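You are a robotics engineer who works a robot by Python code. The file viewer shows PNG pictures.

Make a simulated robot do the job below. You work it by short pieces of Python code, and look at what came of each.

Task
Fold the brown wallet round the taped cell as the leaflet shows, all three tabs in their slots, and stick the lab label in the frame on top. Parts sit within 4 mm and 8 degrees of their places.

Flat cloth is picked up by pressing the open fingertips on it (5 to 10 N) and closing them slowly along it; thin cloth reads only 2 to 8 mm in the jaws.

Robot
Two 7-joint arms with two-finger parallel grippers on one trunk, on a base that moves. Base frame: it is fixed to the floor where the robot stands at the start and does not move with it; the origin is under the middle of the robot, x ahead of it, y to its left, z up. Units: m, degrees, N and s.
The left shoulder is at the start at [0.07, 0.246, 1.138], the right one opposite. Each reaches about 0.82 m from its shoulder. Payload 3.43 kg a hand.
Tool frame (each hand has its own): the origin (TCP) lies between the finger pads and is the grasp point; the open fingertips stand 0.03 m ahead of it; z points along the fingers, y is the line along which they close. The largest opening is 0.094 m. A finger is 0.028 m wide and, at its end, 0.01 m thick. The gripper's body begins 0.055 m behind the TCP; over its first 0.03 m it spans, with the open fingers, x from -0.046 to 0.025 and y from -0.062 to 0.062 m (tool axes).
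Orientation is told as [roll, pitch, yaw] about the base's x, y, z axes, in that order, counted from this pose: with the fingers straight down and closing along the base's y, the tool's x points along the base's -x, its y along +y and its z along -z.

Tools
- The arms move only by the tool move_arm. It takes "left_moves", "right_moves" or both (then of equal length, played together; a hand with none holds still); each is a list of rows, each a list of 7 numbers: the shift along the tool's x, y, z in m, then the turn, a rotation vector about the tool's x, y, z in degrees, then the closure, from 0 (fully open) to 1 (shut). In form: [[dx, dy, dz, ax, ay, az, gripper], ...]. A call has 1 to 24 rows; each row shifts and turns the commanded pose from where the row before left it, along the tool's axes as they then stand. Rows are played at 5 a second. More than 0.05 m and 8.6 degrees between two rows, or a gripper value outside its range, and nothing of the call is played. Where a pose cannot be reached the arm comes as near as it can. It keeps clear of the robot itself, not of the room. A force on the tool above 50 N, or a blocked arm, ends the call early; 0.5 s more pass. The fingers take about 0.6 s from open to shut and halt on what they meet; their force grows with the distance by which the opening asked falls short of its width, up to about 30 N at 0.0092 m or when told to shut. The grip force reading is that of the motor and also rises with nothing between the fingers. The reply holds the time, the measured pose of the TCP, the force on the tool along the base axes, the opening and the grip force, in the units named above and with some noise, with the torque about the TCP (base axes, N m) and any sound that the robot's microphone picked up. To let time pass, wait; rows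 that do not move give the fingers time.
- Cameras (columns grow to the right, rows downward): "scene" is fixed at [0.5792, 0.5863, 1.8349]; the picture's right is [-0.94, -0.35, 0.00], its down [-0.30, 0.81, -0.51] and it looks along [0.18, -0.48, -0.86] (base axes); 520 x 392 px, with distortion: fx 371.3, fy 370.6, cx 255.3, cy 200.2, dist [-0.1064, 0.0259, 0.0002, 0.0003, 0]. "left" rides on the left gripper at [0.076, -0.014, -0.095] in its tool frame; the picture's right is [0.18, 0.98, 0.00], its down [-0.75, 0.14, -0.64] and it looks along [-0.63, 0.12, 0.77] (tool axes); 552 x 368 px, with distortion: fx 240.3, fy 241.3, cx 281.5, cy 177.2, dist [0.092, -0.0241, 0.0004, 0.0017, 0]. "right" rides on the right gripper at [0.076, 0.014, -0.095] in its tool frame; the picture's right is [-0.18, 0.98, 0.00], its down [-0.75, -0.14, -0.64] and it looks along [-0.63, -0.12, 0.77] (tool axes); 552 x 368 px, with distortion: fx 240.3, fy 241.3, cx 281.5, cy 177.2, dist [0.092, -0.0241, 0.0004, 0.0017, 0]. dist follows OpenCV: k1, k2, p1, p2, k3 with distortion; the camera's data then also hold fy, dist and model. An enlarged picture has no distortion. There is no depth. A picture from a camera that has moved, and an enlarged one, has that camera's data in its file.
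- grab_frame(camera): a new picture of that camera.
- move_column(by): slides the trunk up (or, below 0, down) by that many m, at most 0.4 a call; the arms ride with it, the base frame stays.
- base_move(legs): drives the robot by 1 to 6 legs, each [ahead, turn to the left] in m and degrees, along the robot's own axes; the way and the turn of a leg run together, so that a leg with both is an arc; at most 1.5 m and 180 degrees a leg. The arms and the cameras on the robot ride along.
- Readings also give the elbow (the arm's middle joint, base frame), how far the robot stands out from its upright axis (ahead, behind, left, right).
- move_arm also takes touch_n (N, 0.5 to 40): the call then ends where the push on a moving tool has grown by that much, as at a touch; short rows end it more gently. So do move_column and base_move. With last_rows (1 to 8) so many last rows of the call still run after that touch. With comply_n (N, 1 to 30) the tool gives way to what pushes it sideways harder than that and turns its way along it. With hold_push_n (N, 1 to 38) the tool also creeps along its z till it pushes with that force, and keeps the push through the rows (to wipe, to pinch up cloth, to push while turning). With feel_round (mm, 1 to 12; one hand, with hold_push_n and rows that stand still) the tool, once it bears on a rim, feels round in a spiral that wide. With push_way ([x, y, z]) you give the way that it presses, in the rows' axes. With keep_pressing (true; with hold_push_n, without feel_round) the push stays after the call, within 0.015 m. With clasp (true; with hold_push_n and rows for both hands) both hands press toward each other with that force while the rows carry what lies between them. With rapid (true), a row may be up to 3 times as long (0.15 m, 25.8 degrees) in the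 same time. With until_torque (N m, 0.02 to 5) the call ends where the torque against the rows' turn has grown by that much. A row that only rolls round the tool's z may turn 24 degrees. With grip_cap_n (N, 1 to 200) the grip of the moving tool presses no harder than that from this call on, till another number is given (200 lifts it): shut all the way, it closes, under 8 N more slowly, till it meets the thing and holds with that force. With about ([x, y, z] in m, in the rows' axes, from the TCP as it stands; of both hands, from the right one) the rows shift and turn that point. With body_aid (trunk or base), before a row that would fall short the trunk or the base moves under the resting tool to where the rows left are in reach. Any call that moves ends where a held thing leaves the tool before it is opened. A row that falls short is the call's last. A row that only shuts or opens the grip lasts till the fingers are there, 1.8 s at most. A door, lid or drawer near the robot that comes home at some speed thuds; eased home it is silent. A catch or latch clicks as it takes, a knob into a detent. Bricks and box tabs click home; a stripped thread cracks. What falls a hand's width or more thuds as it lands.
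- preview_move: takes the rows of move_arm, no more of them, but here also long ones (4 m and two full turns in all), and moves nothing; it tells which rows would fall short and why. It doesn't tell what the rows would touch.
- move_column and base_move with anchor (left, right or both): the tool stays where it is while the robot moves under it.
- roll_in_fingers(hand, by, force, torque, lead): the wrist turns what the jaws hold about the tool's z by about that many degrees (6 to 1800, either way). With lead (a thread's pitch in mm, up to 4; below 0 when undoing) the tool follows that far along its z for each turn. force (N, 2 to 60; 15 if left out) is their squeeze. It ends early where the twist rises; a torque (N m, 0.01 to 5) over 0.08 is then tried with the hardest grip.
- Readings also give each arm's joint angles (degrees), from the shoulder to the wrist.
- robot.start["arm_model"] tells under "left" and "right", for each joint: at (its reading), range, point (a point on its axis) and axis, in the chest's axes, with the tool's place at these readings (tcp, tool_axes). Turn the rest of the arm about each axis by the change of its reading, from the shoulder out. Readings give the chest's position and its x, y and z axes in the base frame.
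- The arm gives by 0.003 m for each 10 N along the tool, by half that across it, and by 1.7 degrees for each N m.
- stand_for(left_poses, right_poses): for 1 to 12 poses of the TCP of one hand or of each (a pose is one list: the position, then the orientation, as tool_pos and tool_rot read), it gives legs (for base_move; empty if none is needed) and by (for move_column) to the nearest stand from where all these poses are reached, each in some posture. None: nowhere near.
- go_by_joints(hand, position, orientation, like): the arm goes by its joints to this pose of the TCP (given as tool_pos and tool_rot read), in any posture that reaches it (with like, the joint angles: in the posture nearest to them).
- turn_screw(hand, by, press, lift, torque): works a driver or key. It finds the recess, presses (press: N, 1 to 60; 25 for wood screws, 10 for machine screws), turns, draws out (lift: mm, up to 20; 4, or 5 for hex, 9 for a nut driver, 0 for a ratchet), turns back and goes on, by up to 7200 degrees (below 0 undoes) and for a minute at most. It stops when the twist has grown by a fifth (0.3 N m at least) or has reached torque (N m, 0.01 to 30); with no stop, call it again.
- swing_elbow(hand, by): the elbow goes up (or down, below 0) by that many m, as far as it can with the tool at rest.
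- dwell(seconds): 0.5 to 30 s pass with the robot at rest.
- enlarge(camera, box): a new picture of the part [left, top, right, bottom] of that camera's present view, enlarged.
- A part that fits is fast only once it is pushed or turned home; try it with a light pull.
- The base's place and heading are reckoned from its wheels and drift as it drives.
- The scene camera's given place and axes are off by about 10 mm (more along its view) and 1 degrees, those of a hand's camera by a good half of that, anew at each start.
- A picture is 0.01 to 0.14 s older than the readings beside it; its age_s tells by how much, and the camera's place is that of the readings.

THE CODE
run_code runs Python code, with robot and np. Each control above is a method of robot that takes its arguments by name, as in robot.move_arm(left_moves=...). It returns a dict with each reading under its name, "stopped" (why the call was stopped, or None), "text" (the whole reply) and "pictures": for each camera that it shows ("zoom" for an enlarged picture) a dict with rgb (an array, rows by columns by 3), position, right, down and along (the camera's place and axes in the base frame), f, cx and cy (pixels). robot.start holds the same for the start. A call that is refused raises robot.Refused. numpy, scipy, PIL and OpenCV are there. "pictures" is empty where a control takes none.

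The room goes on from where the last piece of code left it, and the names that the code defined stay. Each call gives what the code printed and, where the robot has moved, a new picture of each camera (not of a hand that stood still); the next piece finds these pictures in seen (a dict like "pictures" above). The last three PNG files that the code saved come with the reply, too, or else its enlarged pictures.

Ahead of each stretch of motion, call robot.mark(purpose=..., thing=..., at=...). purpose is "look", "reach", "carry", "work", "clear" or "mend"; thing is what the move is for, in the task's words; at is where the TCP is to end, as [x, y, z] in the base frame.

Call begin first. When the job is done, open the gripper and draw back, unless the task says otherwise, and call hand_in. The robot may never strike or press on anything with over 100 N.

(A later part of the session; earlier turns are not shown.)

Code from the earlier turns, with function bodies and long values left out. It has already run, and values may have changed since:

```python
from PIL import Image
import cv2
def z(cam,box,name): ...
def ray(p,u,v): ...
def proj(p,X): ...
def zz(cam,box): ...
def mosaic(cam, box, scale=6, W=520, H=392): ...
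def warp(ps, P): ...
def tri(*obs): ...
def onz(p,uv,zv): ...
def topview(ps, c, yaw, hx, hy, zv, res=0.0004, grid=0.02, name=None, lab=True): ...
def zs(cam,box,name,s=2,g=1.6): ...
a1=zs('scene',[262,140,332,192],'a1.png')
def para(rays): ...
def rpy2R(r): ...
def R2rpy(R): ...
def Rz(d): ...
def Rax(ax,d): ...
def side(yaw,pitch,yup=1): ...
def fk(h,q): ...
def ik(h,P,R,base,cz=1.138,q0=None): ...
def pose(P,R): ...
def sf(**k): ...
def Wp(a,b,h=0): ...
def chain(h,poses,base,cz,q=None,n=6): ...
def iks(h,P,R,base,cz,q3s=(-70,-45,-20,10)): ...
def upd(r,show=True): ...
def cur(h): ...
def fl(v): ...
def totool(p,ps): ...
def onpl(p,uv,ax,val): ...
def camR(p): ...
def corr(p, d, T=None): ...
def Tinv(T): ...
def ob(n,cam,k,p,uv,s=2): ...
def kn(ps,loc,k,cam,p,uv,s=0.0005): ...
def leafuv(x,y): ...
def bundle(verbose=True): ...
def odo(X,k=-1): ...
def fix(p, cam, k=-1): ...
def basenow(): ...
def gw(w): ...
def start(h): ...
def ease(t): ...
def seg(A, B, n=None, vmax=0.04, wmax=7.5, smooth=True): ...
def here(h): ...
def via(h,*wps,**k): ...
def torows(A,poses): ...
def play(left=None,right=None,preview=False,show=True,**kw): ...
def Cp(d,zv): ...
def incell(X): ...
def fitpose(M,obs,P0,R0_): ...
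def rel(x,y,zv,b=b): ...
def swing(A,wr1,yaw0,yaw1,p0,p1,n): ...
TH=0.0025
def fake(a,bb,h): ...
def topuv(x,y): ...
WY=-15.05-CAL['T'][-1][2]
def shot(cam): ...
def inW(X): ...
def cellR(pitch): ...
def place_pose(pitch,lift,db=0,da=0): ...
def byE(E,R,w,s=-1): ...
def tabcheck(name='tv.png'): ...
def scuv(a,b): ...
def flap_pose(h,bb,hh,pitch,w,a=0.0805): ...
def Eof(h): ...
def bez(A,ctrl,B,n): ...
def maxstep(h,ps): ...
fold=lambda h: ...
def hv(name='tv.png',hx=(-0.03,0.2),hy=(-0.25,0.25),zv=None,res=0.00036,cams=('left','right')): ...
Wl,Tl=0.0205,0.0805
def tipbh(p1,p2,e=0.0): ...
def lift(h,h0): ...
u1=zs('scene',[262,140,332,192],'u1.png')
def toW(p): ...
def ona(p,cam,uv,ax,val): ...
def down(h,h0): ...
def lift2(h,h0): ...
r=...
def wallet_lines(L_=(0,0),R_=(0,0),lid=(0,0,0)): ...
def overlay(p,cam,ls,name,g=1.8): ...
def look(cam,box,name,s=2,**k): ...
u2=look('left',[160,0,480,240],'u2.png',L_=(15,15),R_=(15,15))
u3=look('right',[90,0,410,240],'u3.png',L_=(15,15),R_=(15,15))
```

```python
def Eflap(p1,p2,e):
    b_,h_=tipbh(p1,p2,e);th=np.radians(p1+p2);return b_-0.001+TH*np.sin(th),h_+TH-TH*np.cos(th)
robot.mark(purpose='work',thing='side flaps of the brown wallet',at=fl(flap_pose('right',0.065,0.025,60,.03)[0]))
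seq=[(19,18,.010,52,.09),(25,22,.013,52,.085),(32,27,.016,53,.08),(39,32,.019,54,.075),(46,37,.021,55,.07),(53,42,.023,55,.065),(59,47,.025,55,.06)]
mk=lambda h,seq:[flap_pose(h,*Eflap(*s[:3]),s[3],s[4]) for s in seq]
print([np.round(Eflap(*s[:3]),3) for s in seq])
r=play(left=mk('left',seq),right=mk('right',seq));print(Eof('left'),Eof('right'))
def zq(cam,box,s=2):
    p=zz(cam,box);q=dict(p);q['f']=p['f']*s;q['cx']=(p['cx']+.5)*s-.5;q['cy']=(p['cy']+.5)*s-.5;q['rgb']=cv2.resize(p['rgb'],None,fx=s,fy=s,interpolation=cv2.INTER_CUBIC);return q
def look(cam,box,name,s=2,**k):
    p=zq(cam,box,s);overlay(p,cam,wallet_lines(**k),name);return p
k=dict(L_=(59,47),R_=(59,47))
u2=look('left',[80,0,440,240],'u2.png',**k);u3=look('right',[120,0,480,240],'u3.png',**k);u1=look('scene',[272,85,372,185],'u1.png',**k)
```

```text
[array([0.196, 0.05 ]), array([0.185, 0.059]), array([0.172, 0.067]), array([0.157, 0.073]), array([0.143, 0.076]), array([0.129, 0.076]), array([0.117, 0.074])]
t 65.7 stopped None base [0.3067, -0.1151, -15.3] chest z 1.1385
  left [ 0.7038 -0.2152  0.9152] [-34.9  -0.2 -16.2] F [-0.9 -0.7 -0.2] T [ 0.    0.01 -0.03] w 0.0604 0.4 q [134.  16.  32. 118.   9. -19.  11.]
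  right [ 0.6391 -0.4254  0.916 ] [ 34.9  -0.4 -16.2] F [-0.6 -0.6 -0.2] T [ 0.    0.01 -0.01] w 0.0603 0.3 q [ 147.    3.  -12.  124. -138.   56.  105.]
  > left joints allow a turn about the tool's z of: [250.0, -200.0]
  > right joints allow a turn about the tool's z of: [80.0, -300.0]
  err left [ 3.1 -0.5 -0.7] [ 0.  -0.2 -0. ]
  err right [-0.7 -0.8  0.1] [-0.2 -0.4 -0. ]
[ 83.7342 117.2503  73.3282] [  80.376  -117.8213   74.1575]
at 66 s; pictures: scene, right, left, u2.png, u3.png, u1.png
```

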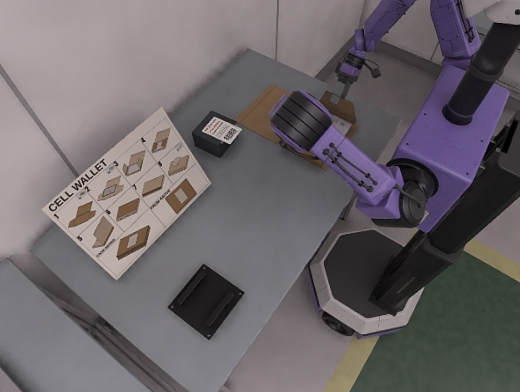

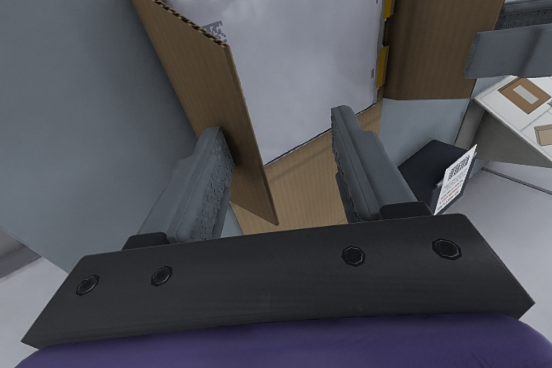

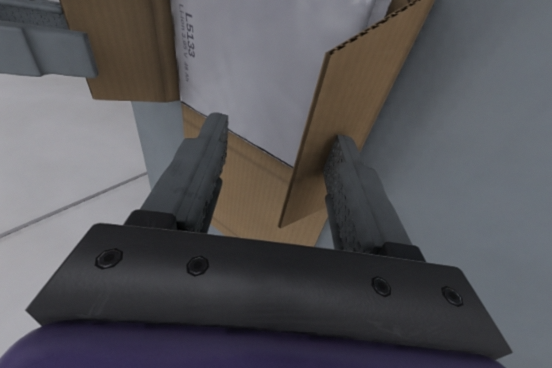

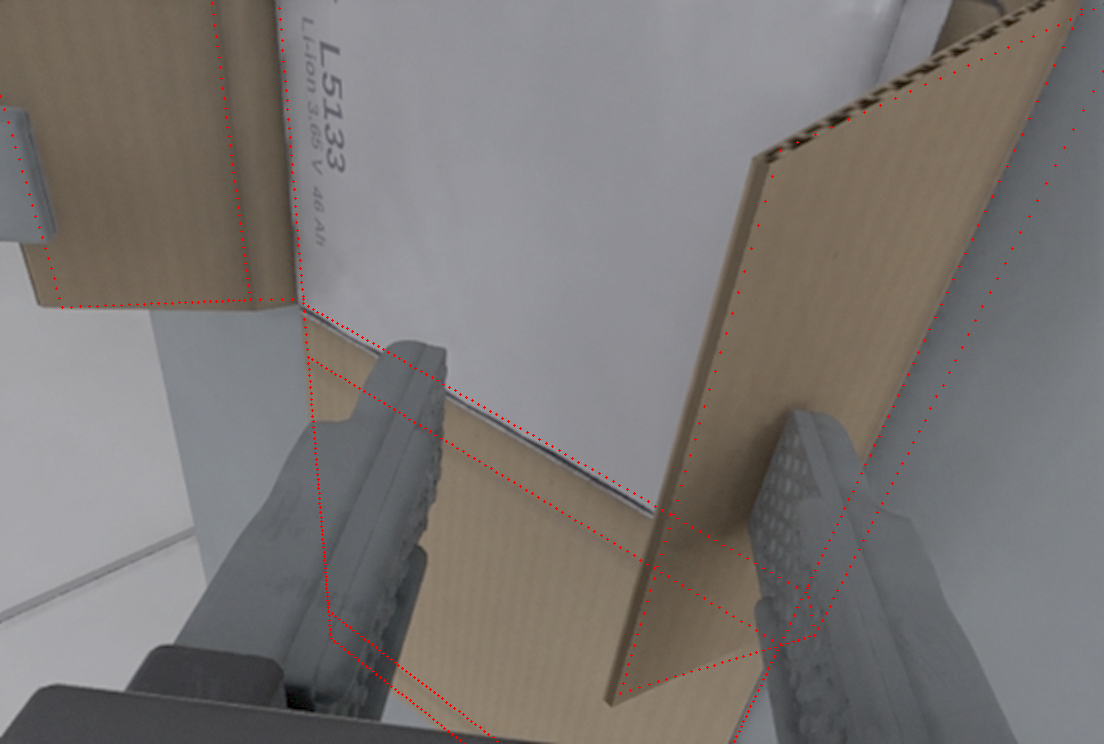

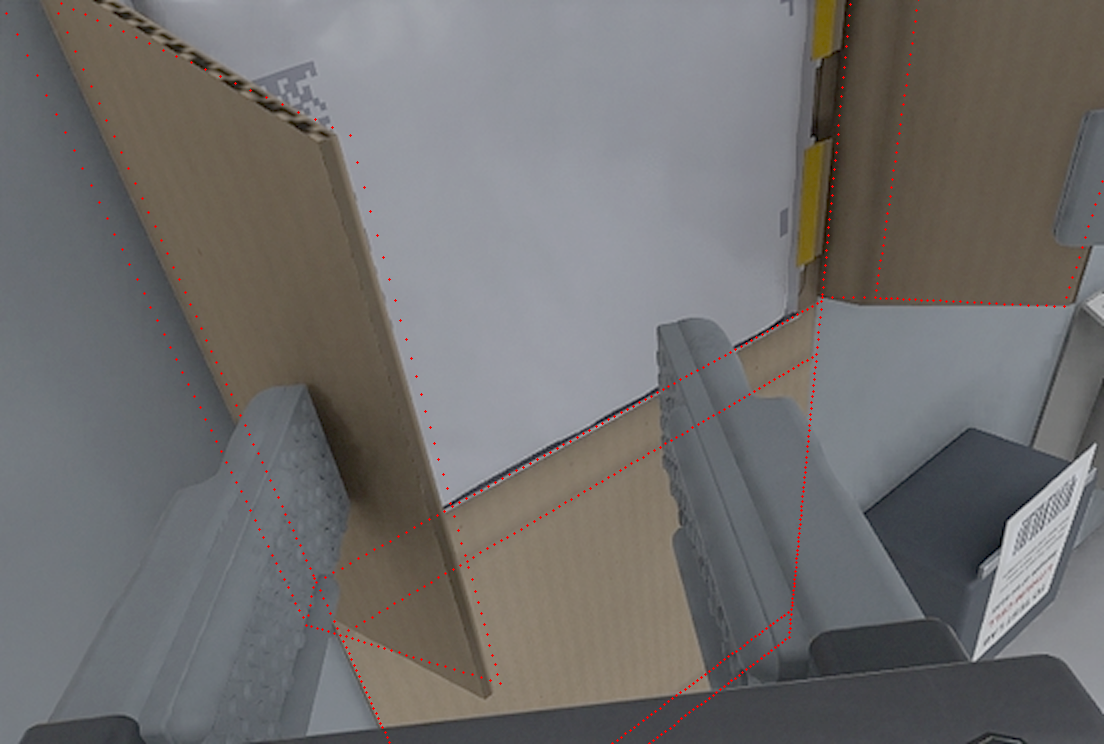

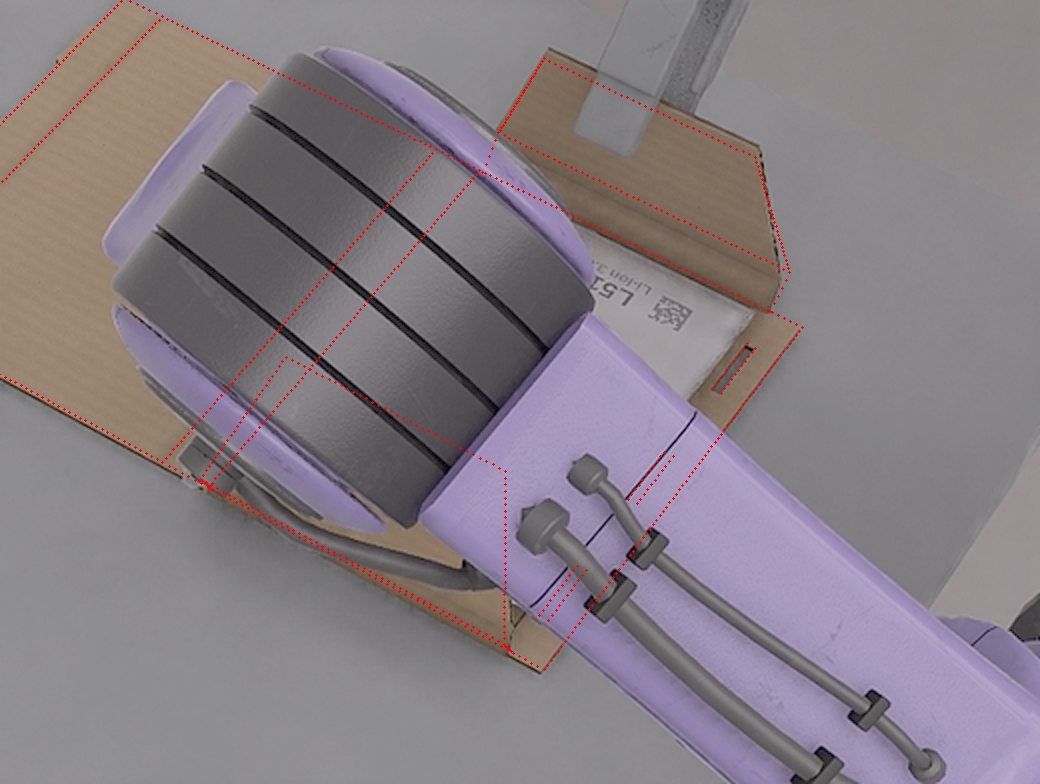

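```python
seq=[(66,52,.025,55,.055),(73,57,.025,55,.05),(80,62,.025,55,.045),(85,69,.025,55,.04),(88,78,.025,55,.035),(90,86,.025,55,.03),(90,94,.025,55,.03)]
print([np.round(Eflap(*s[:3]),3) for s in seq])
r=play(left=mk('left',seq),right=mk('right',seq));print(Eof('left'),Eof('right'))
k=dict(L_=(90,94),R_=(90,94))
u2=look('left',[120,0,480,240],'u2.png',**k);u3=look('right',[80,0,440,240],'u3.png',**k);u1=look('scene',[272,95,372,175],'u1.png',**k)
```

```text
[array([0.103, 0.071]), array([0.091, 0.066]), array([0.08 , 0.059]), array([0.072, 0.049]), array([0.066, 0.039]), array([0.064, 0.029]), array([0.063, 0.022])]
t 67.6 stopped None base [0.3067, -0.1151, -15.3] chest z 1.1387
  left [ 0.6919 -0.2539  0.8562] [-35.    0.1 -16.3] F [ 0.1 -0.4  6.7] T [-0.05 -0.02 -0.02] w 0.0299 0.1 q [122.   9.  35. 111.   8. -12.   9.]
  right [ 0.6514 -0.3851  0.8573] [ 34.9  -0.4 -16.2] F [1.2 0.8 2.8] T [ 0.   -0.03  0.  ] w 0.0299 0.0 q [ 137.    4.   -4.  122. -125.   45.  102.]
  > left joints allow a turn about the tool's z of: [250.0, -210.0]
  > right joints allow a turn about the tool's z of: [80.0, -310.0]
  err left [2.6 0.1 1.4] [ 0.   0.1 -0.1]
  err right [0.2 0.2 2.5] [-0.2 -0.4 -0. ]
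[82.8871 64.2019 23.0618] [ 80.8875 -63.2236  24.1539]
at 68 s; pictures: scene, right, left, u2.png, u3.png, u1.png
```

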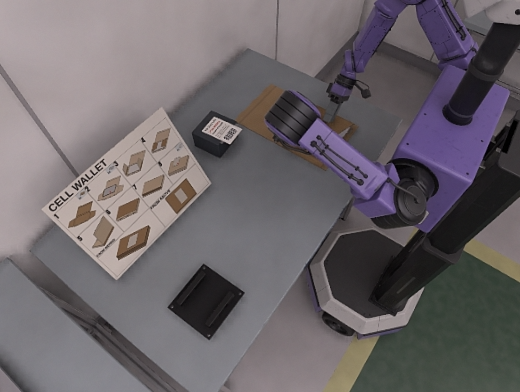

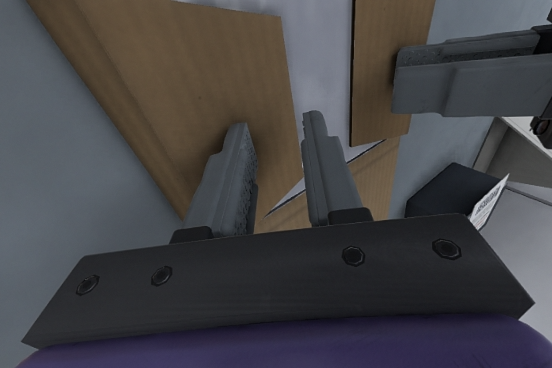

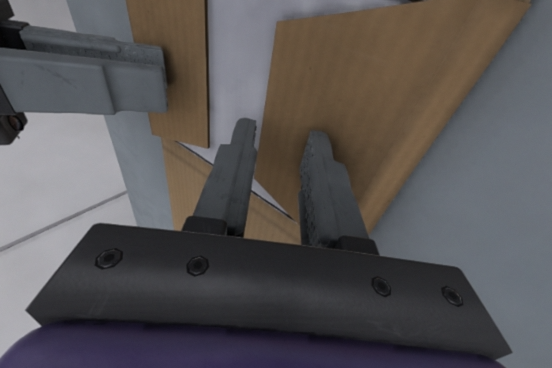

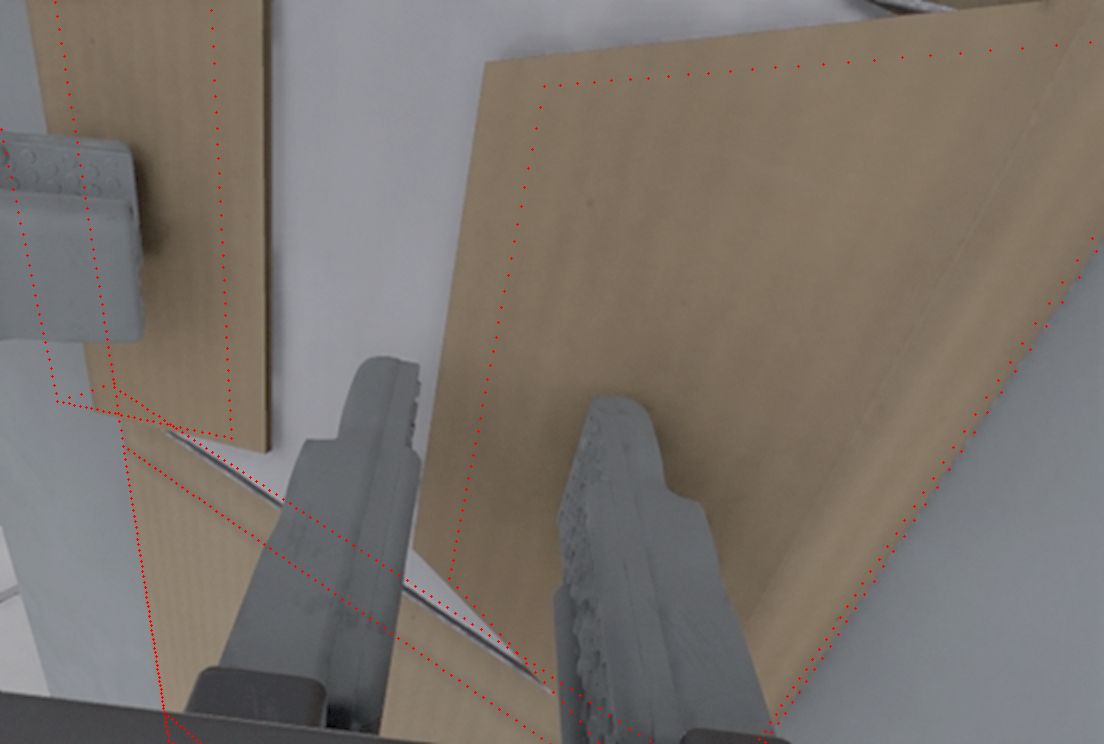

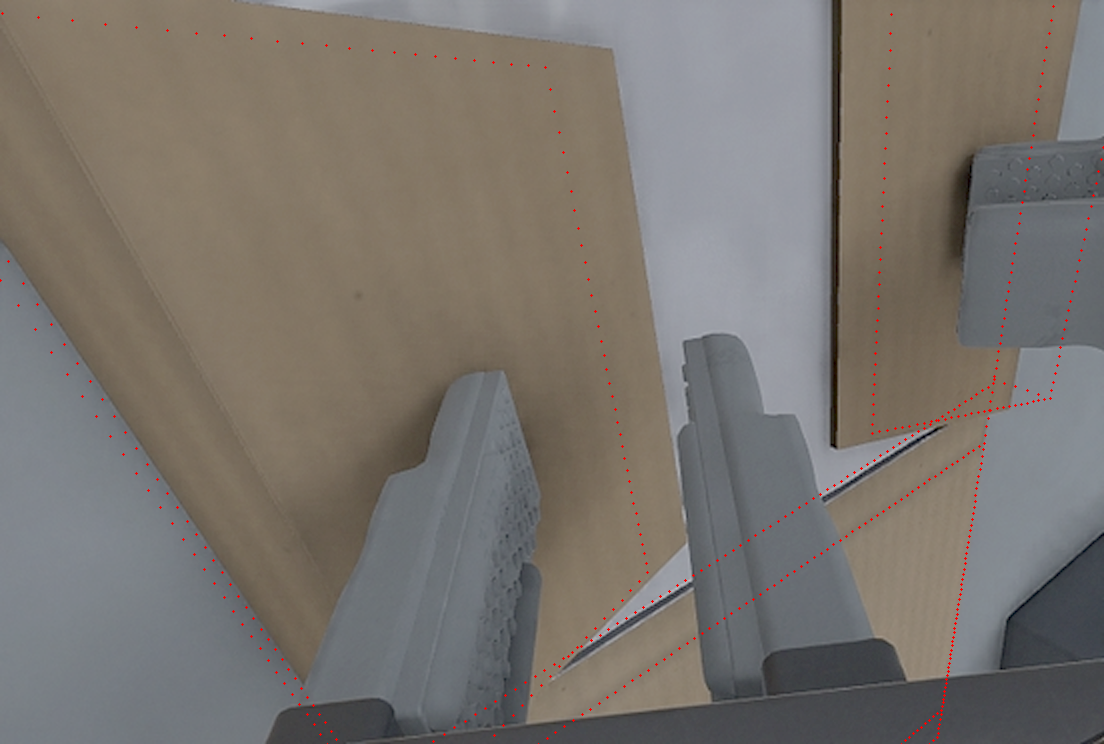

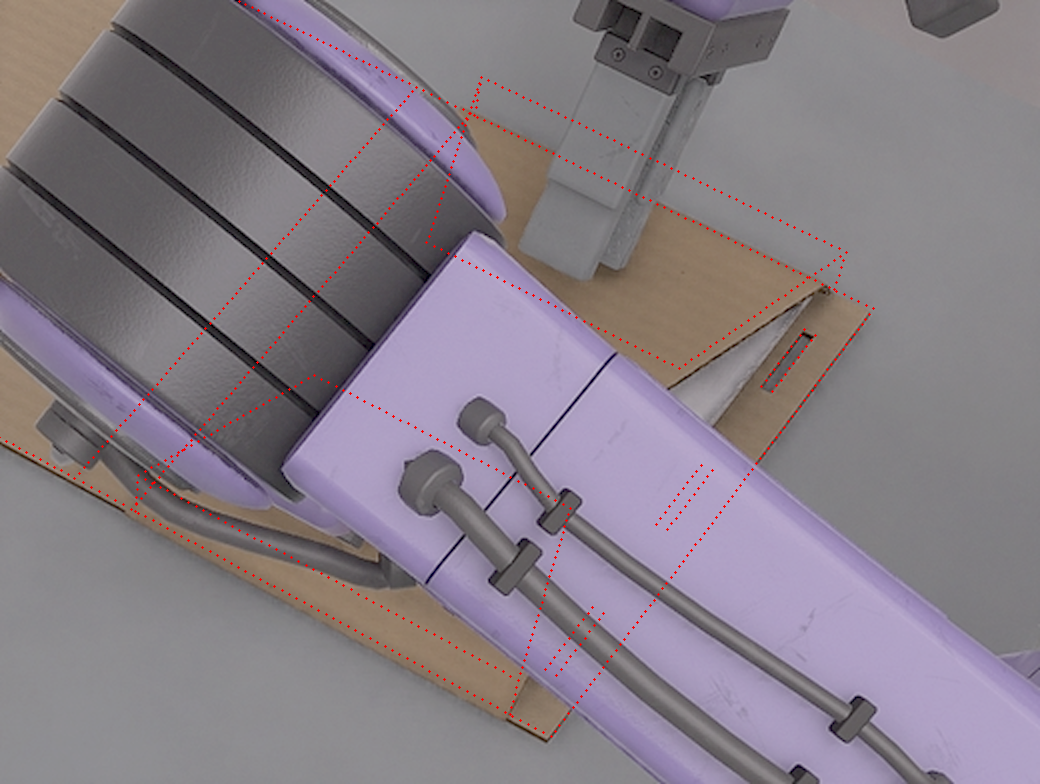

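```python
print('L tip',ona(u2,'left',(485,62),2,0.0175),ona(u3,'right',(838,448),2,0.0175),ona(u3,'right',(838,448),0,0.1345))
print('R tip',ona(u3,'right',(612,49),2,0.0175),ona(u2,'left',(265,452),2,0.0175),ona(u2,'left',(265,452),0,0.1345))
print('crease',ona(u1,'scene',(822,283),0,0.0017),ona(u1,'scene',(526,679),0,0.0017))
def dragp(h,b1,h0): return [flap_pose(h,0.063+(b1-0.063)*t,h0+0.002*t,55,0.03) for t in np.linspace(0,1,6)[1:]]
r=play(left=dragp('left',0.080,0.0222),right=dragp('right',0.080,0.0212));print(Eof('left'),Eof('right'))
k=dict(L_=(90,94),R_=(90,94))
u2=look('left',[120,0,480,240],'u2.png',**k);u3=look('right',[80,0,440,240],'u3.png',**k);u1=look('scene',[272,95,372,175],'u1.png',**k)
```

```text
L tip [25.963 27.872 17.5  ] [132.4332  26.1751  17.5   ] [134.5     28.393   15.4743]
R tip [ 26.8864 -27.0673  17.5   ] [131.7697 -25.7173  17.5   ] [134.5    -28.6944  14.8889]
crease [   1.7    -101.1644   23.1181] [  1.7    112.2818  14.7507]
t 69.1 stopped None base [0.3067, -0.1151, -15.3] chest z 1.1389
  left [ 0.6962 -0.2371  0.8583] [-35.    0.1 -16.3] F [ 0.2 -1.   1.3] T [-0.08  0.    0.04] w 0.0299 0.1 q [123.  11.  34. 113.   7. -12.   8.]
  right [ 0.6462 -0.3988  0.8584] [ 35.2  -0.3 -16.2] F [-0.5  4.5  8.1] T [0.13 0.   0.06] w 0.0291 0.1 q [ 137.    4.   -6.  121. -127.   47.  101.]
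  > left joints allow a turn about the tool's z of: [250.0, -210.0]
  > right joints allow a turn about the tool's z of: [80.0, -300.0]
  err left [2.3 1.  0.9] [ 0.   0.1 -0.1]
  err right [-0.4  2.4  2. ] [ 0.1 -0.3 -0. ]
[82.3305 81.5345 25.1618] [ 79.6559 -77.3299  25.5103]
at 69 s; pictures: scene, right, left, u2.png, u3.png, u1.png
```

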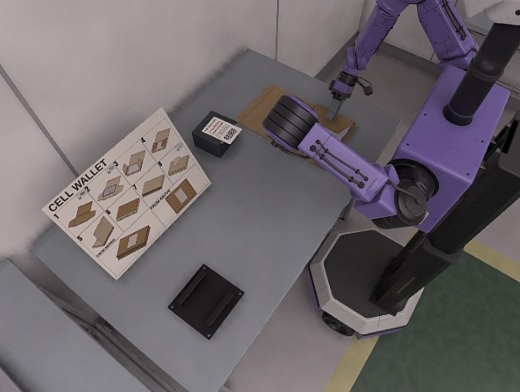

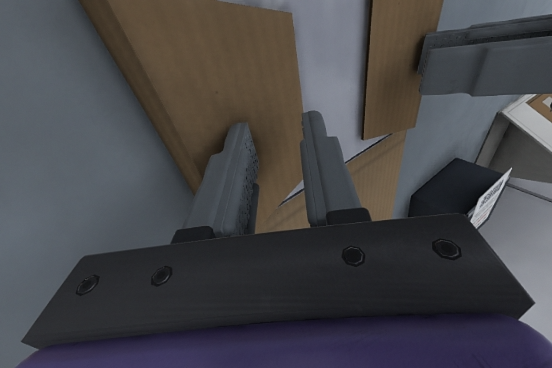

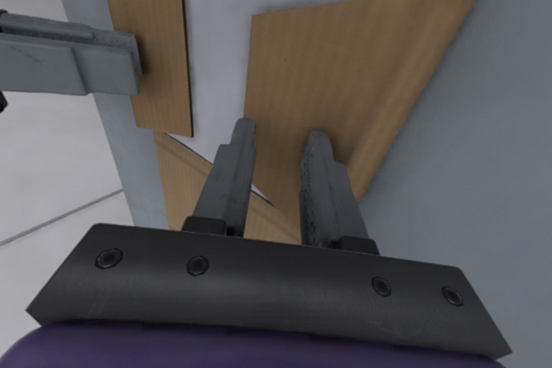

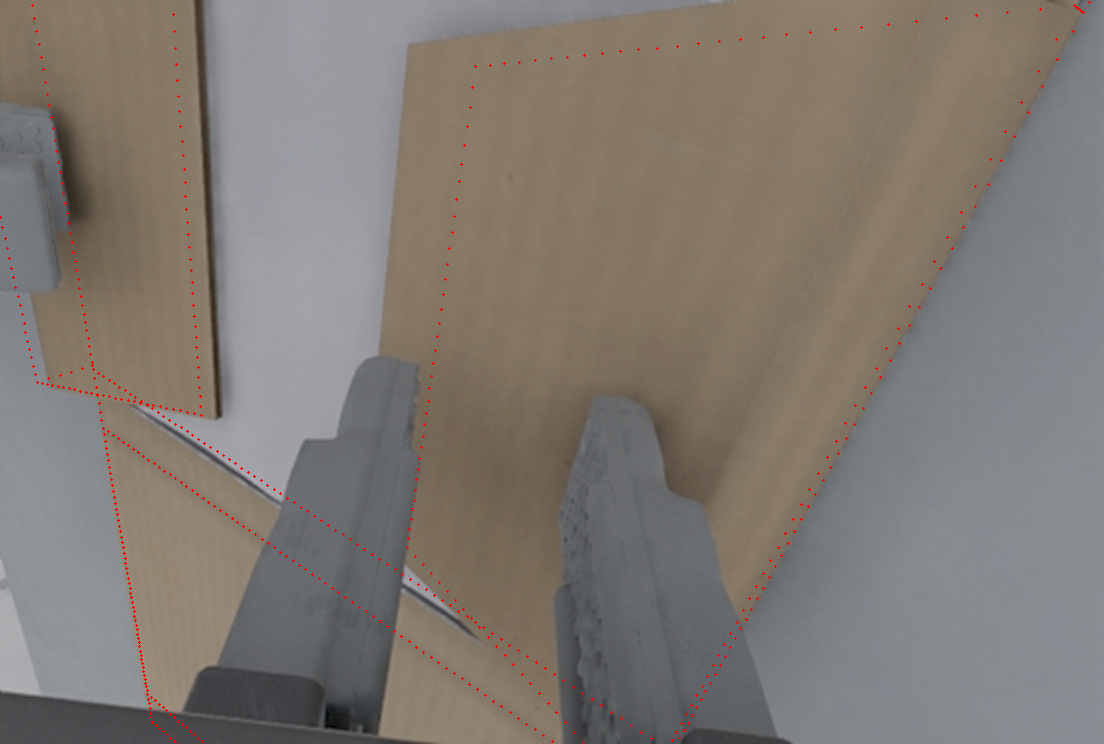

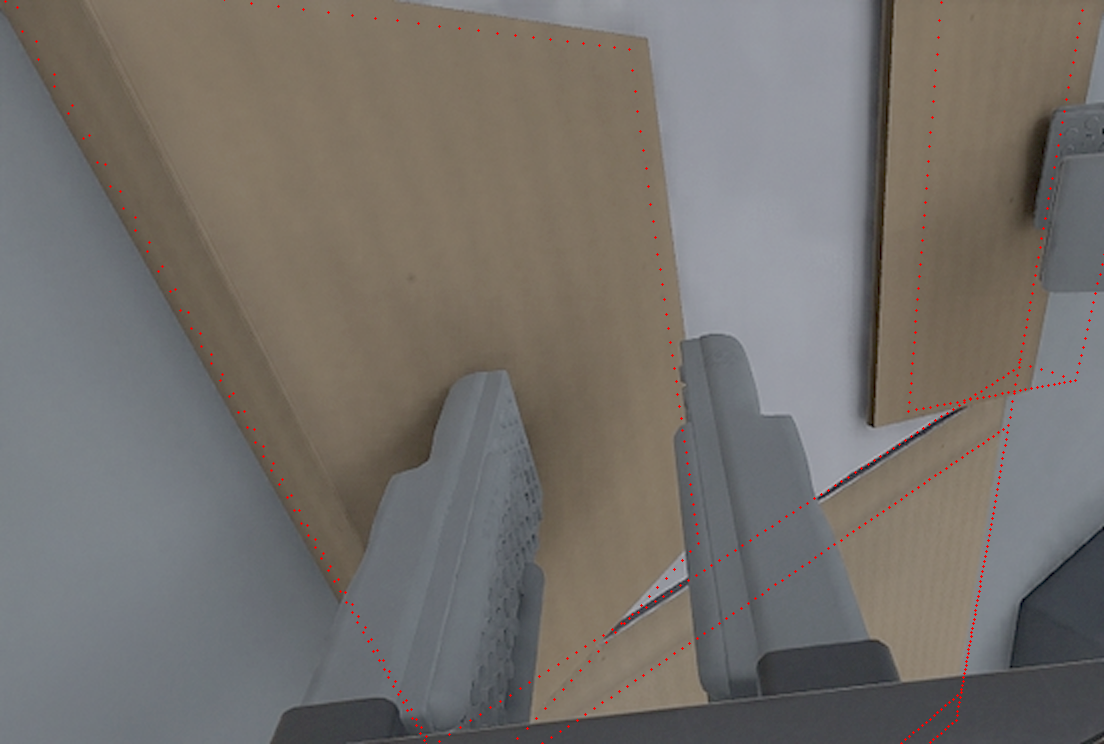

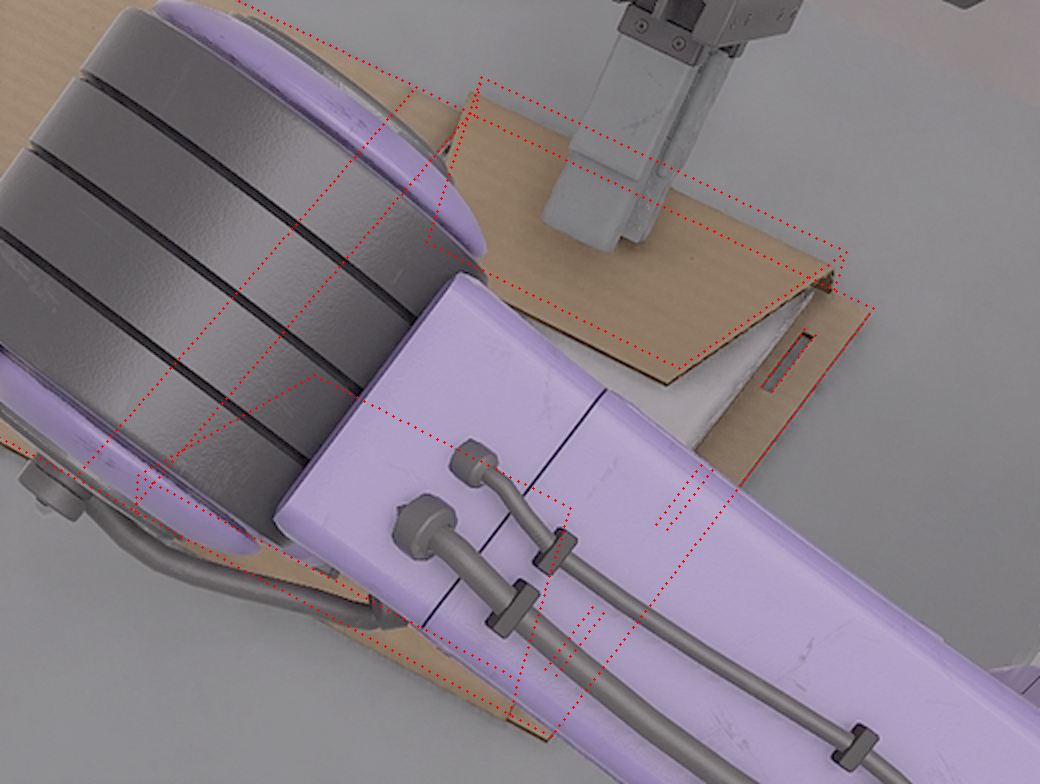

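```python
print('L tip',ona(u2,'left',(409,44),2,0.0175),'R tip',ona(u3,'right',(648,39),2,0.0175),ona(u1,'scene',(667,380),2,0.0175))
def upp(h): return bez(here(h),[flap_pose(h,0.08,0.06,58,0.02)[0]],flap_pose(h,0.055,0.07,58,0.012),5)
r=play(left=upp('left'),right=upp('right'));print(Eof('left'),Eof('right'))
k=dict(L_=(90,90),R_=(90,90))
u2=look('left',[120,0,480,240],'u2.png',**k);u3=look('right',[80,0,440,240],'u3.png',**k);u1=look('scene',[272,95,372,175],'u1.png',**k)
```

```text
L tip [26.5971 25.0721 17.5   ] R tip [ 25.9726 -35.651   17.5   ] [ 27.2721 -32.1597  17.5   ]
t 70.6 stopped None base [0.3067, -0.1151, -15.3] chest z 1.1388
  left [ 0.6886 -0.2556  0.8986] [-32.   -0.2 -16.1] F [-0.1 -0.2  0. ] T [ 0.02 -0.03  0.  ] w 0.0122 0.0 q [132.   5.  35. 114.  12. -17.  15.]
  right [ 0.652  -0.3839  0.8989] [ 32.1  -0.2 -16.3] F [ 0.1 -0.5  0.7] T [-0.02 -0.02 -0.02] w 0.012 0.1 q [ 146.   -2.   -5.  125. -129.   49.  109.]
  > left joints allow a turn about the tool's z of: [260.0, -180.0]
  > right joints allow a turn about the tool's z of: [50.0, -310.0]
  err left [-0.   0.8 -0. ] [-0.1 -0.2  0.1]
  err right [ 0.1 -1.1  0.3] [ 0.  -0.2 -0.1]
[80.3771 55.8855 69.9375] [ 81.0167 -55.948   70.3094]
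at 71 s; pictures: scene, right, left, u2.png, u3.png, u1.png
```

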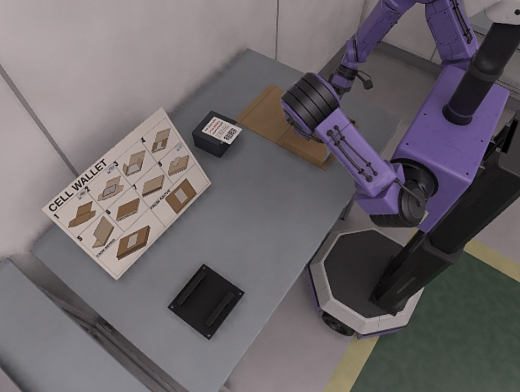

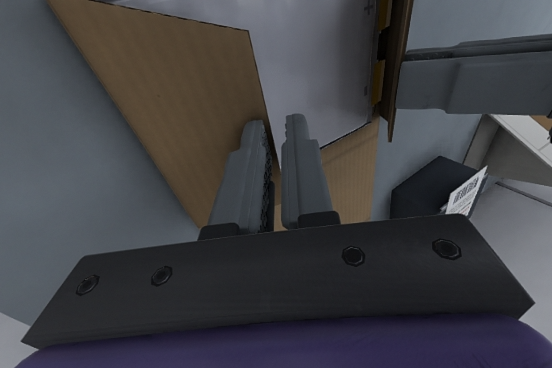

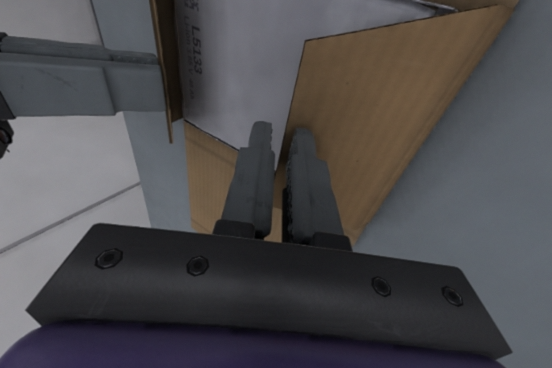

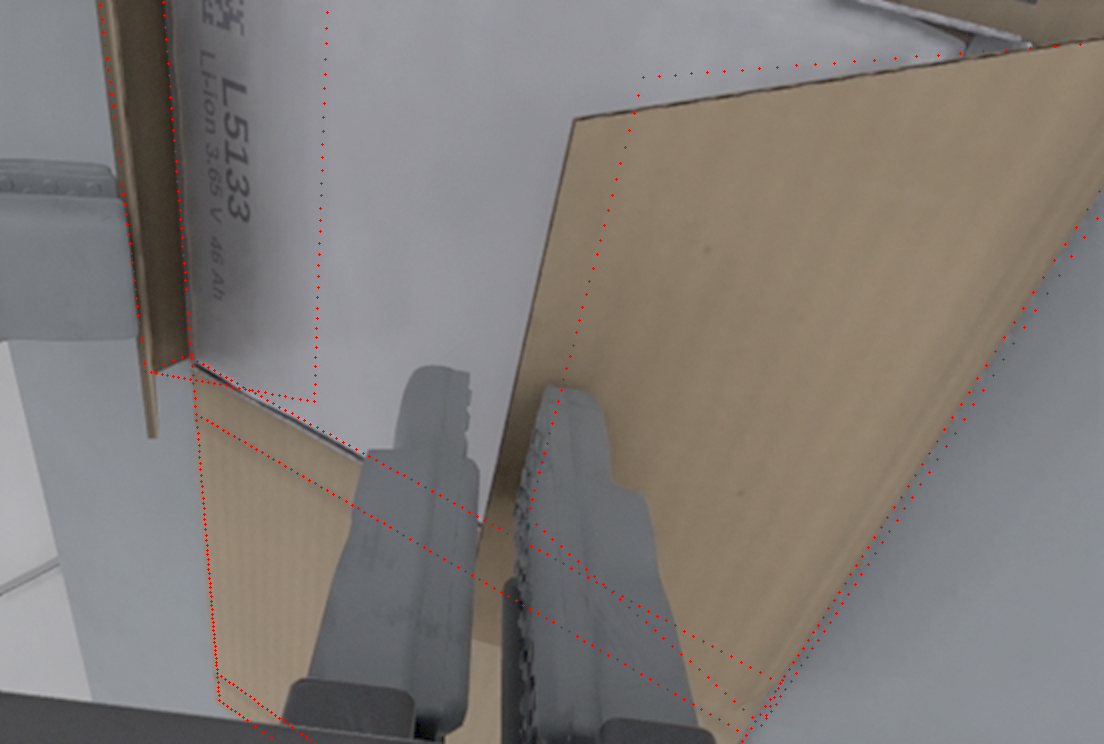

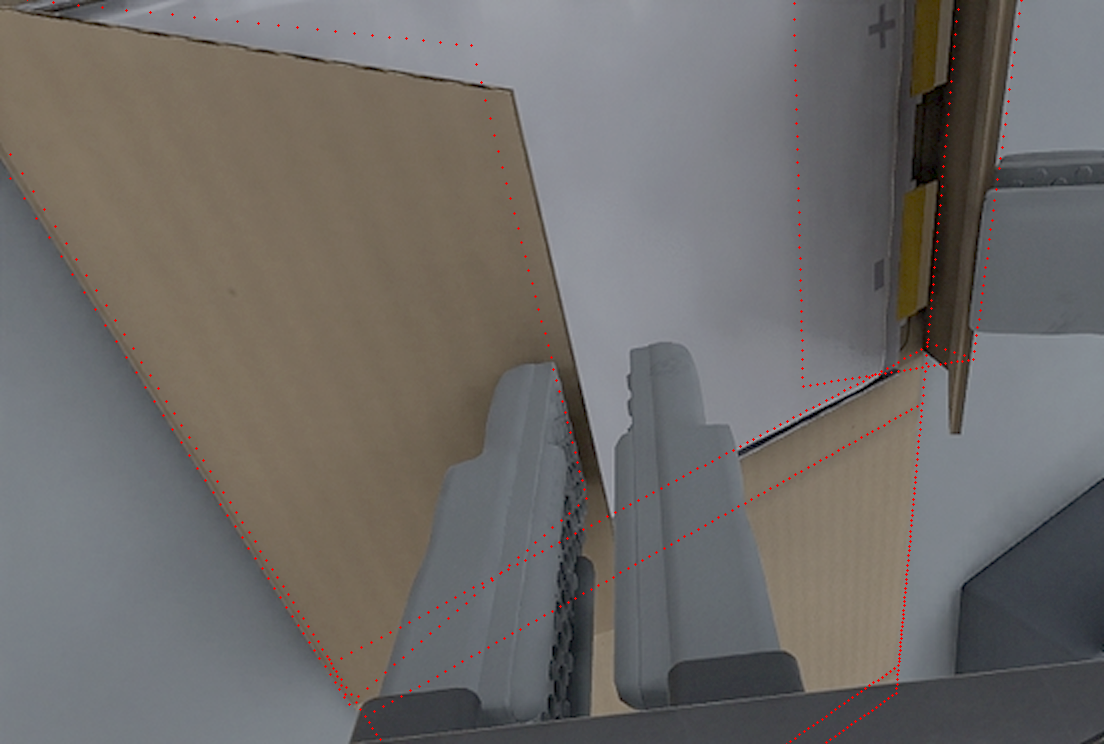

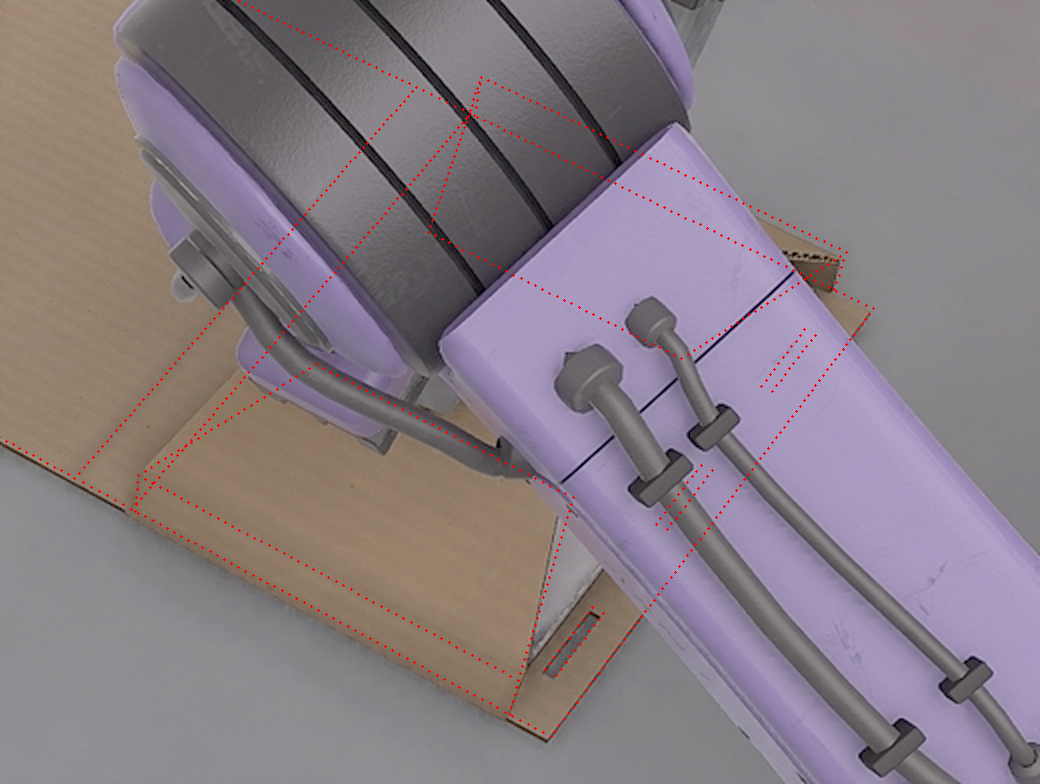

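```python
U2,U3=fix(u2,'left'),fix(u3,'right')
print('L tip',ona(u3,'right',(956,434),0,0.1345),ona(u2,'left',(574,120),1,0.046),'crease',ona(u3,'right',(948,368),0,0.1593),ona(u1,'scene',(526,668),0,0.0017),ona(u1,'scene',(146,466),2,0.022))
print('R tip',ona(u2,'left',(152,437),0,0.1345),ona(u3,'right',(513,90),1,-0.052),'crease',ona(u2,'left',(155,372),0,0.1593),ona(u1,'scene',(839,258),2,0.022))
print(ona(u2,'left',(192,357),2,0.0025),ona(u3,'right',(927,352),2,0.0025))
```

```text
L tip [134.5     48.5832  72.2752] [29.3299 46.     62.1256] crease [159.3    109.6137  20.8042] [  1.7    114.9653  24.241 ] [159.612  114.2112  22.    ]
R tip [134.5    -54.6954  70.0494] [ 28.5754 -52.      65.6339] crease [ 159.3    -117.2329   21.118 ] [   2.6391 -116.787    22.    ]
[ 160.4262 -119.657     2.5   ] [163.499  120.2529   2.5   ]
at 71 s; pictures: none, as the robot has not moved
```

```python
def tri2(axes,*obs):
    A=[];bb=[]
    for p,cam,uv in obs:
        q=toW(fix(p,cam));d=ray(q,*uv)[axes];n=np.array([-d[1],d[0]])/np.linalg.norm(d);A.append(n);bb.append(n@q['position'][axes])
    return np.linalg.lstsq(np.array(A),np.array(bb),rcond=None)[0]
tL=tri2([1,2],(u3,'right',(956,434)),(u2,'left',(574,120)));tR=tri2([1,2],(u2,'left',(152,437)),(u3,'right',(513,90)));print(tL,tR)
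tips={'left':tL,'right':np.abs(tR)}
def byQ(h,bb,hh,pitch,up_=0.008):
    p=np.radians(pitch);return flap_pose(h,bb-up_*np.cos(p)-0.01*np.sin(p),hh-up_*np.sin(p)+0.01*np.cos(p),pitch,0.0)
def hook(h):
    t=tips[h];return [byQ(h,t[0]+0.010,t[1]+0.013,60),byQ(h,t[0]+0.001,t[1]+0.015,60),byQ(h,t[0]-0.004,t[1]+0.009,60),byQ(h,t[0]-0.003,t[1]+0.002,60),byQ(h,t[0],t[1]-0.005,61)]
pv=play(left=hook('left')+[byQ('left',0.049,0.024,70)],right=hook('right')+[byQ('right',0.049,0.024,70)],preview=True)
if 'every row' in pv['text']:
    r=play(left=hook('left'),right=hook('right'));print(Eof('left'),Eof('right'))
    u2=look('left',[120,0,480,240],'u2.png',**k);u3=look('right',[80,0,440,240],'u3.png',**k)
```

```text
[0.0503 0.071 ] [-0.0541  0.0705]
6 rows: every row is in reach
t 72.2 stopped None base [0.3067, -0.1151, -15.3] chest z 1.1388
  left [ 0.6877 -0.2691  0.8912] [-29.3   0.  -16.1] F [-0.5  0.1 -0.2] T [0.01 0.01 0.03] w 0.0001 22.6 q [132.  -0.  35. 111.  13. -18.  18.]
  right [ 0.6544 -0.375   0.8902] [ 29.   -0.1 -16.2] F [ 0.2  0.  -0.1] T [-0.01  0.   -0.01] w 0.0 23.8 q [ 145.   -6.   -3.  125. -126.   47.  110.]
  > left joints allow a turn about the tool's z of: [260.0, -130.0]
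  > right joints allow a turn about the tool's z of: [40.0, -320.0]
  err left [2.9 0.4 1.1] [-0.3  0.1  0.1]
  err right [-0.2 -1.6  0.7] [-0.  -0.1 -0. ]
[83.1847 38.7567 65.0247] [ 80.7664 -43.0465  63.9727]
at 72 s; pictures: scene, right, left, u2.png, u3.png
```

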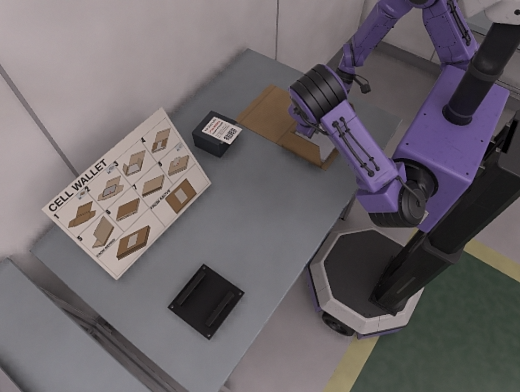

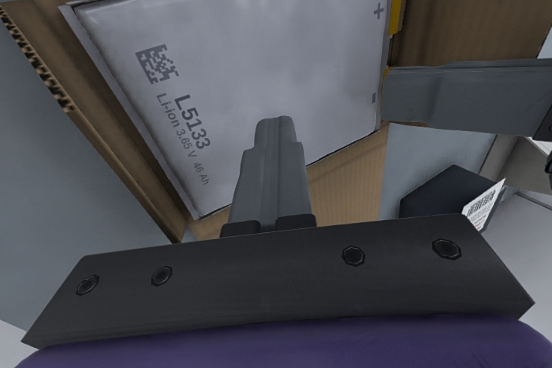

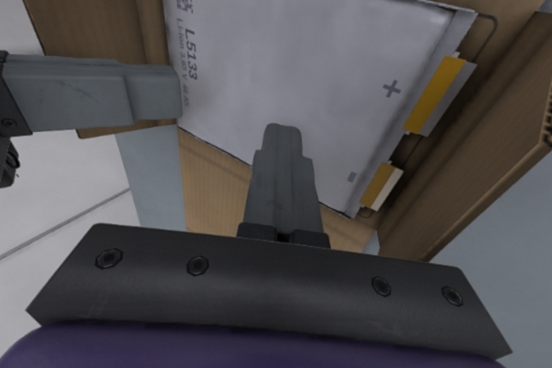

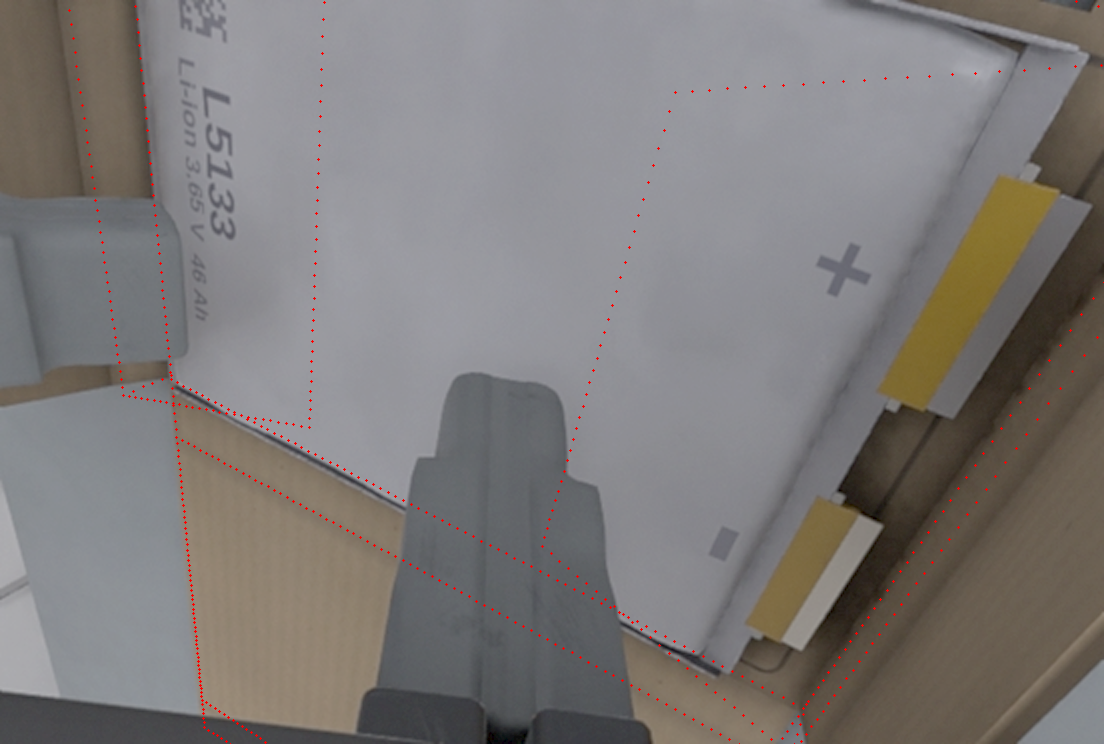

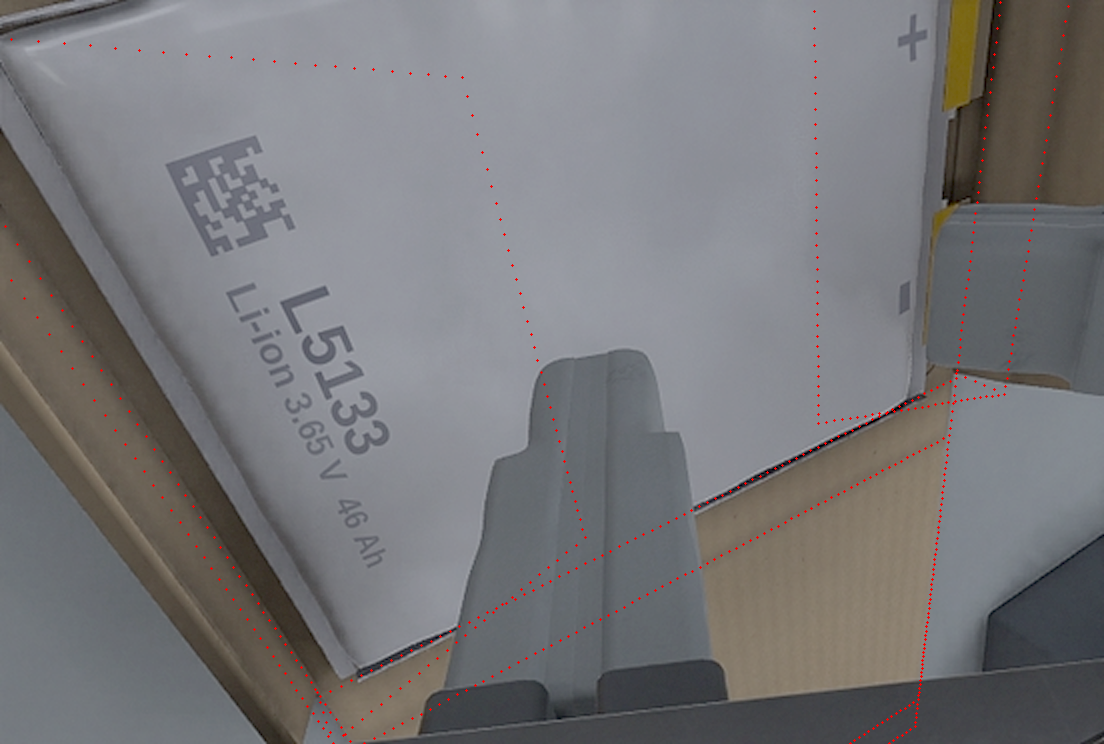

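```python
k=dict(L_=(75,35),R_=(70,40))
u2=look('left',[0,0,552,368],'u2.png',s=2.5,**k);u3=look('right',[0,0,552,368],'u3.png',s=2.5,**k);u1=look('scene',[272,95,372,175],'u1.png',**k)
```

```text
at 72 s; pictures: u2.png, u3.png, u1.png
```

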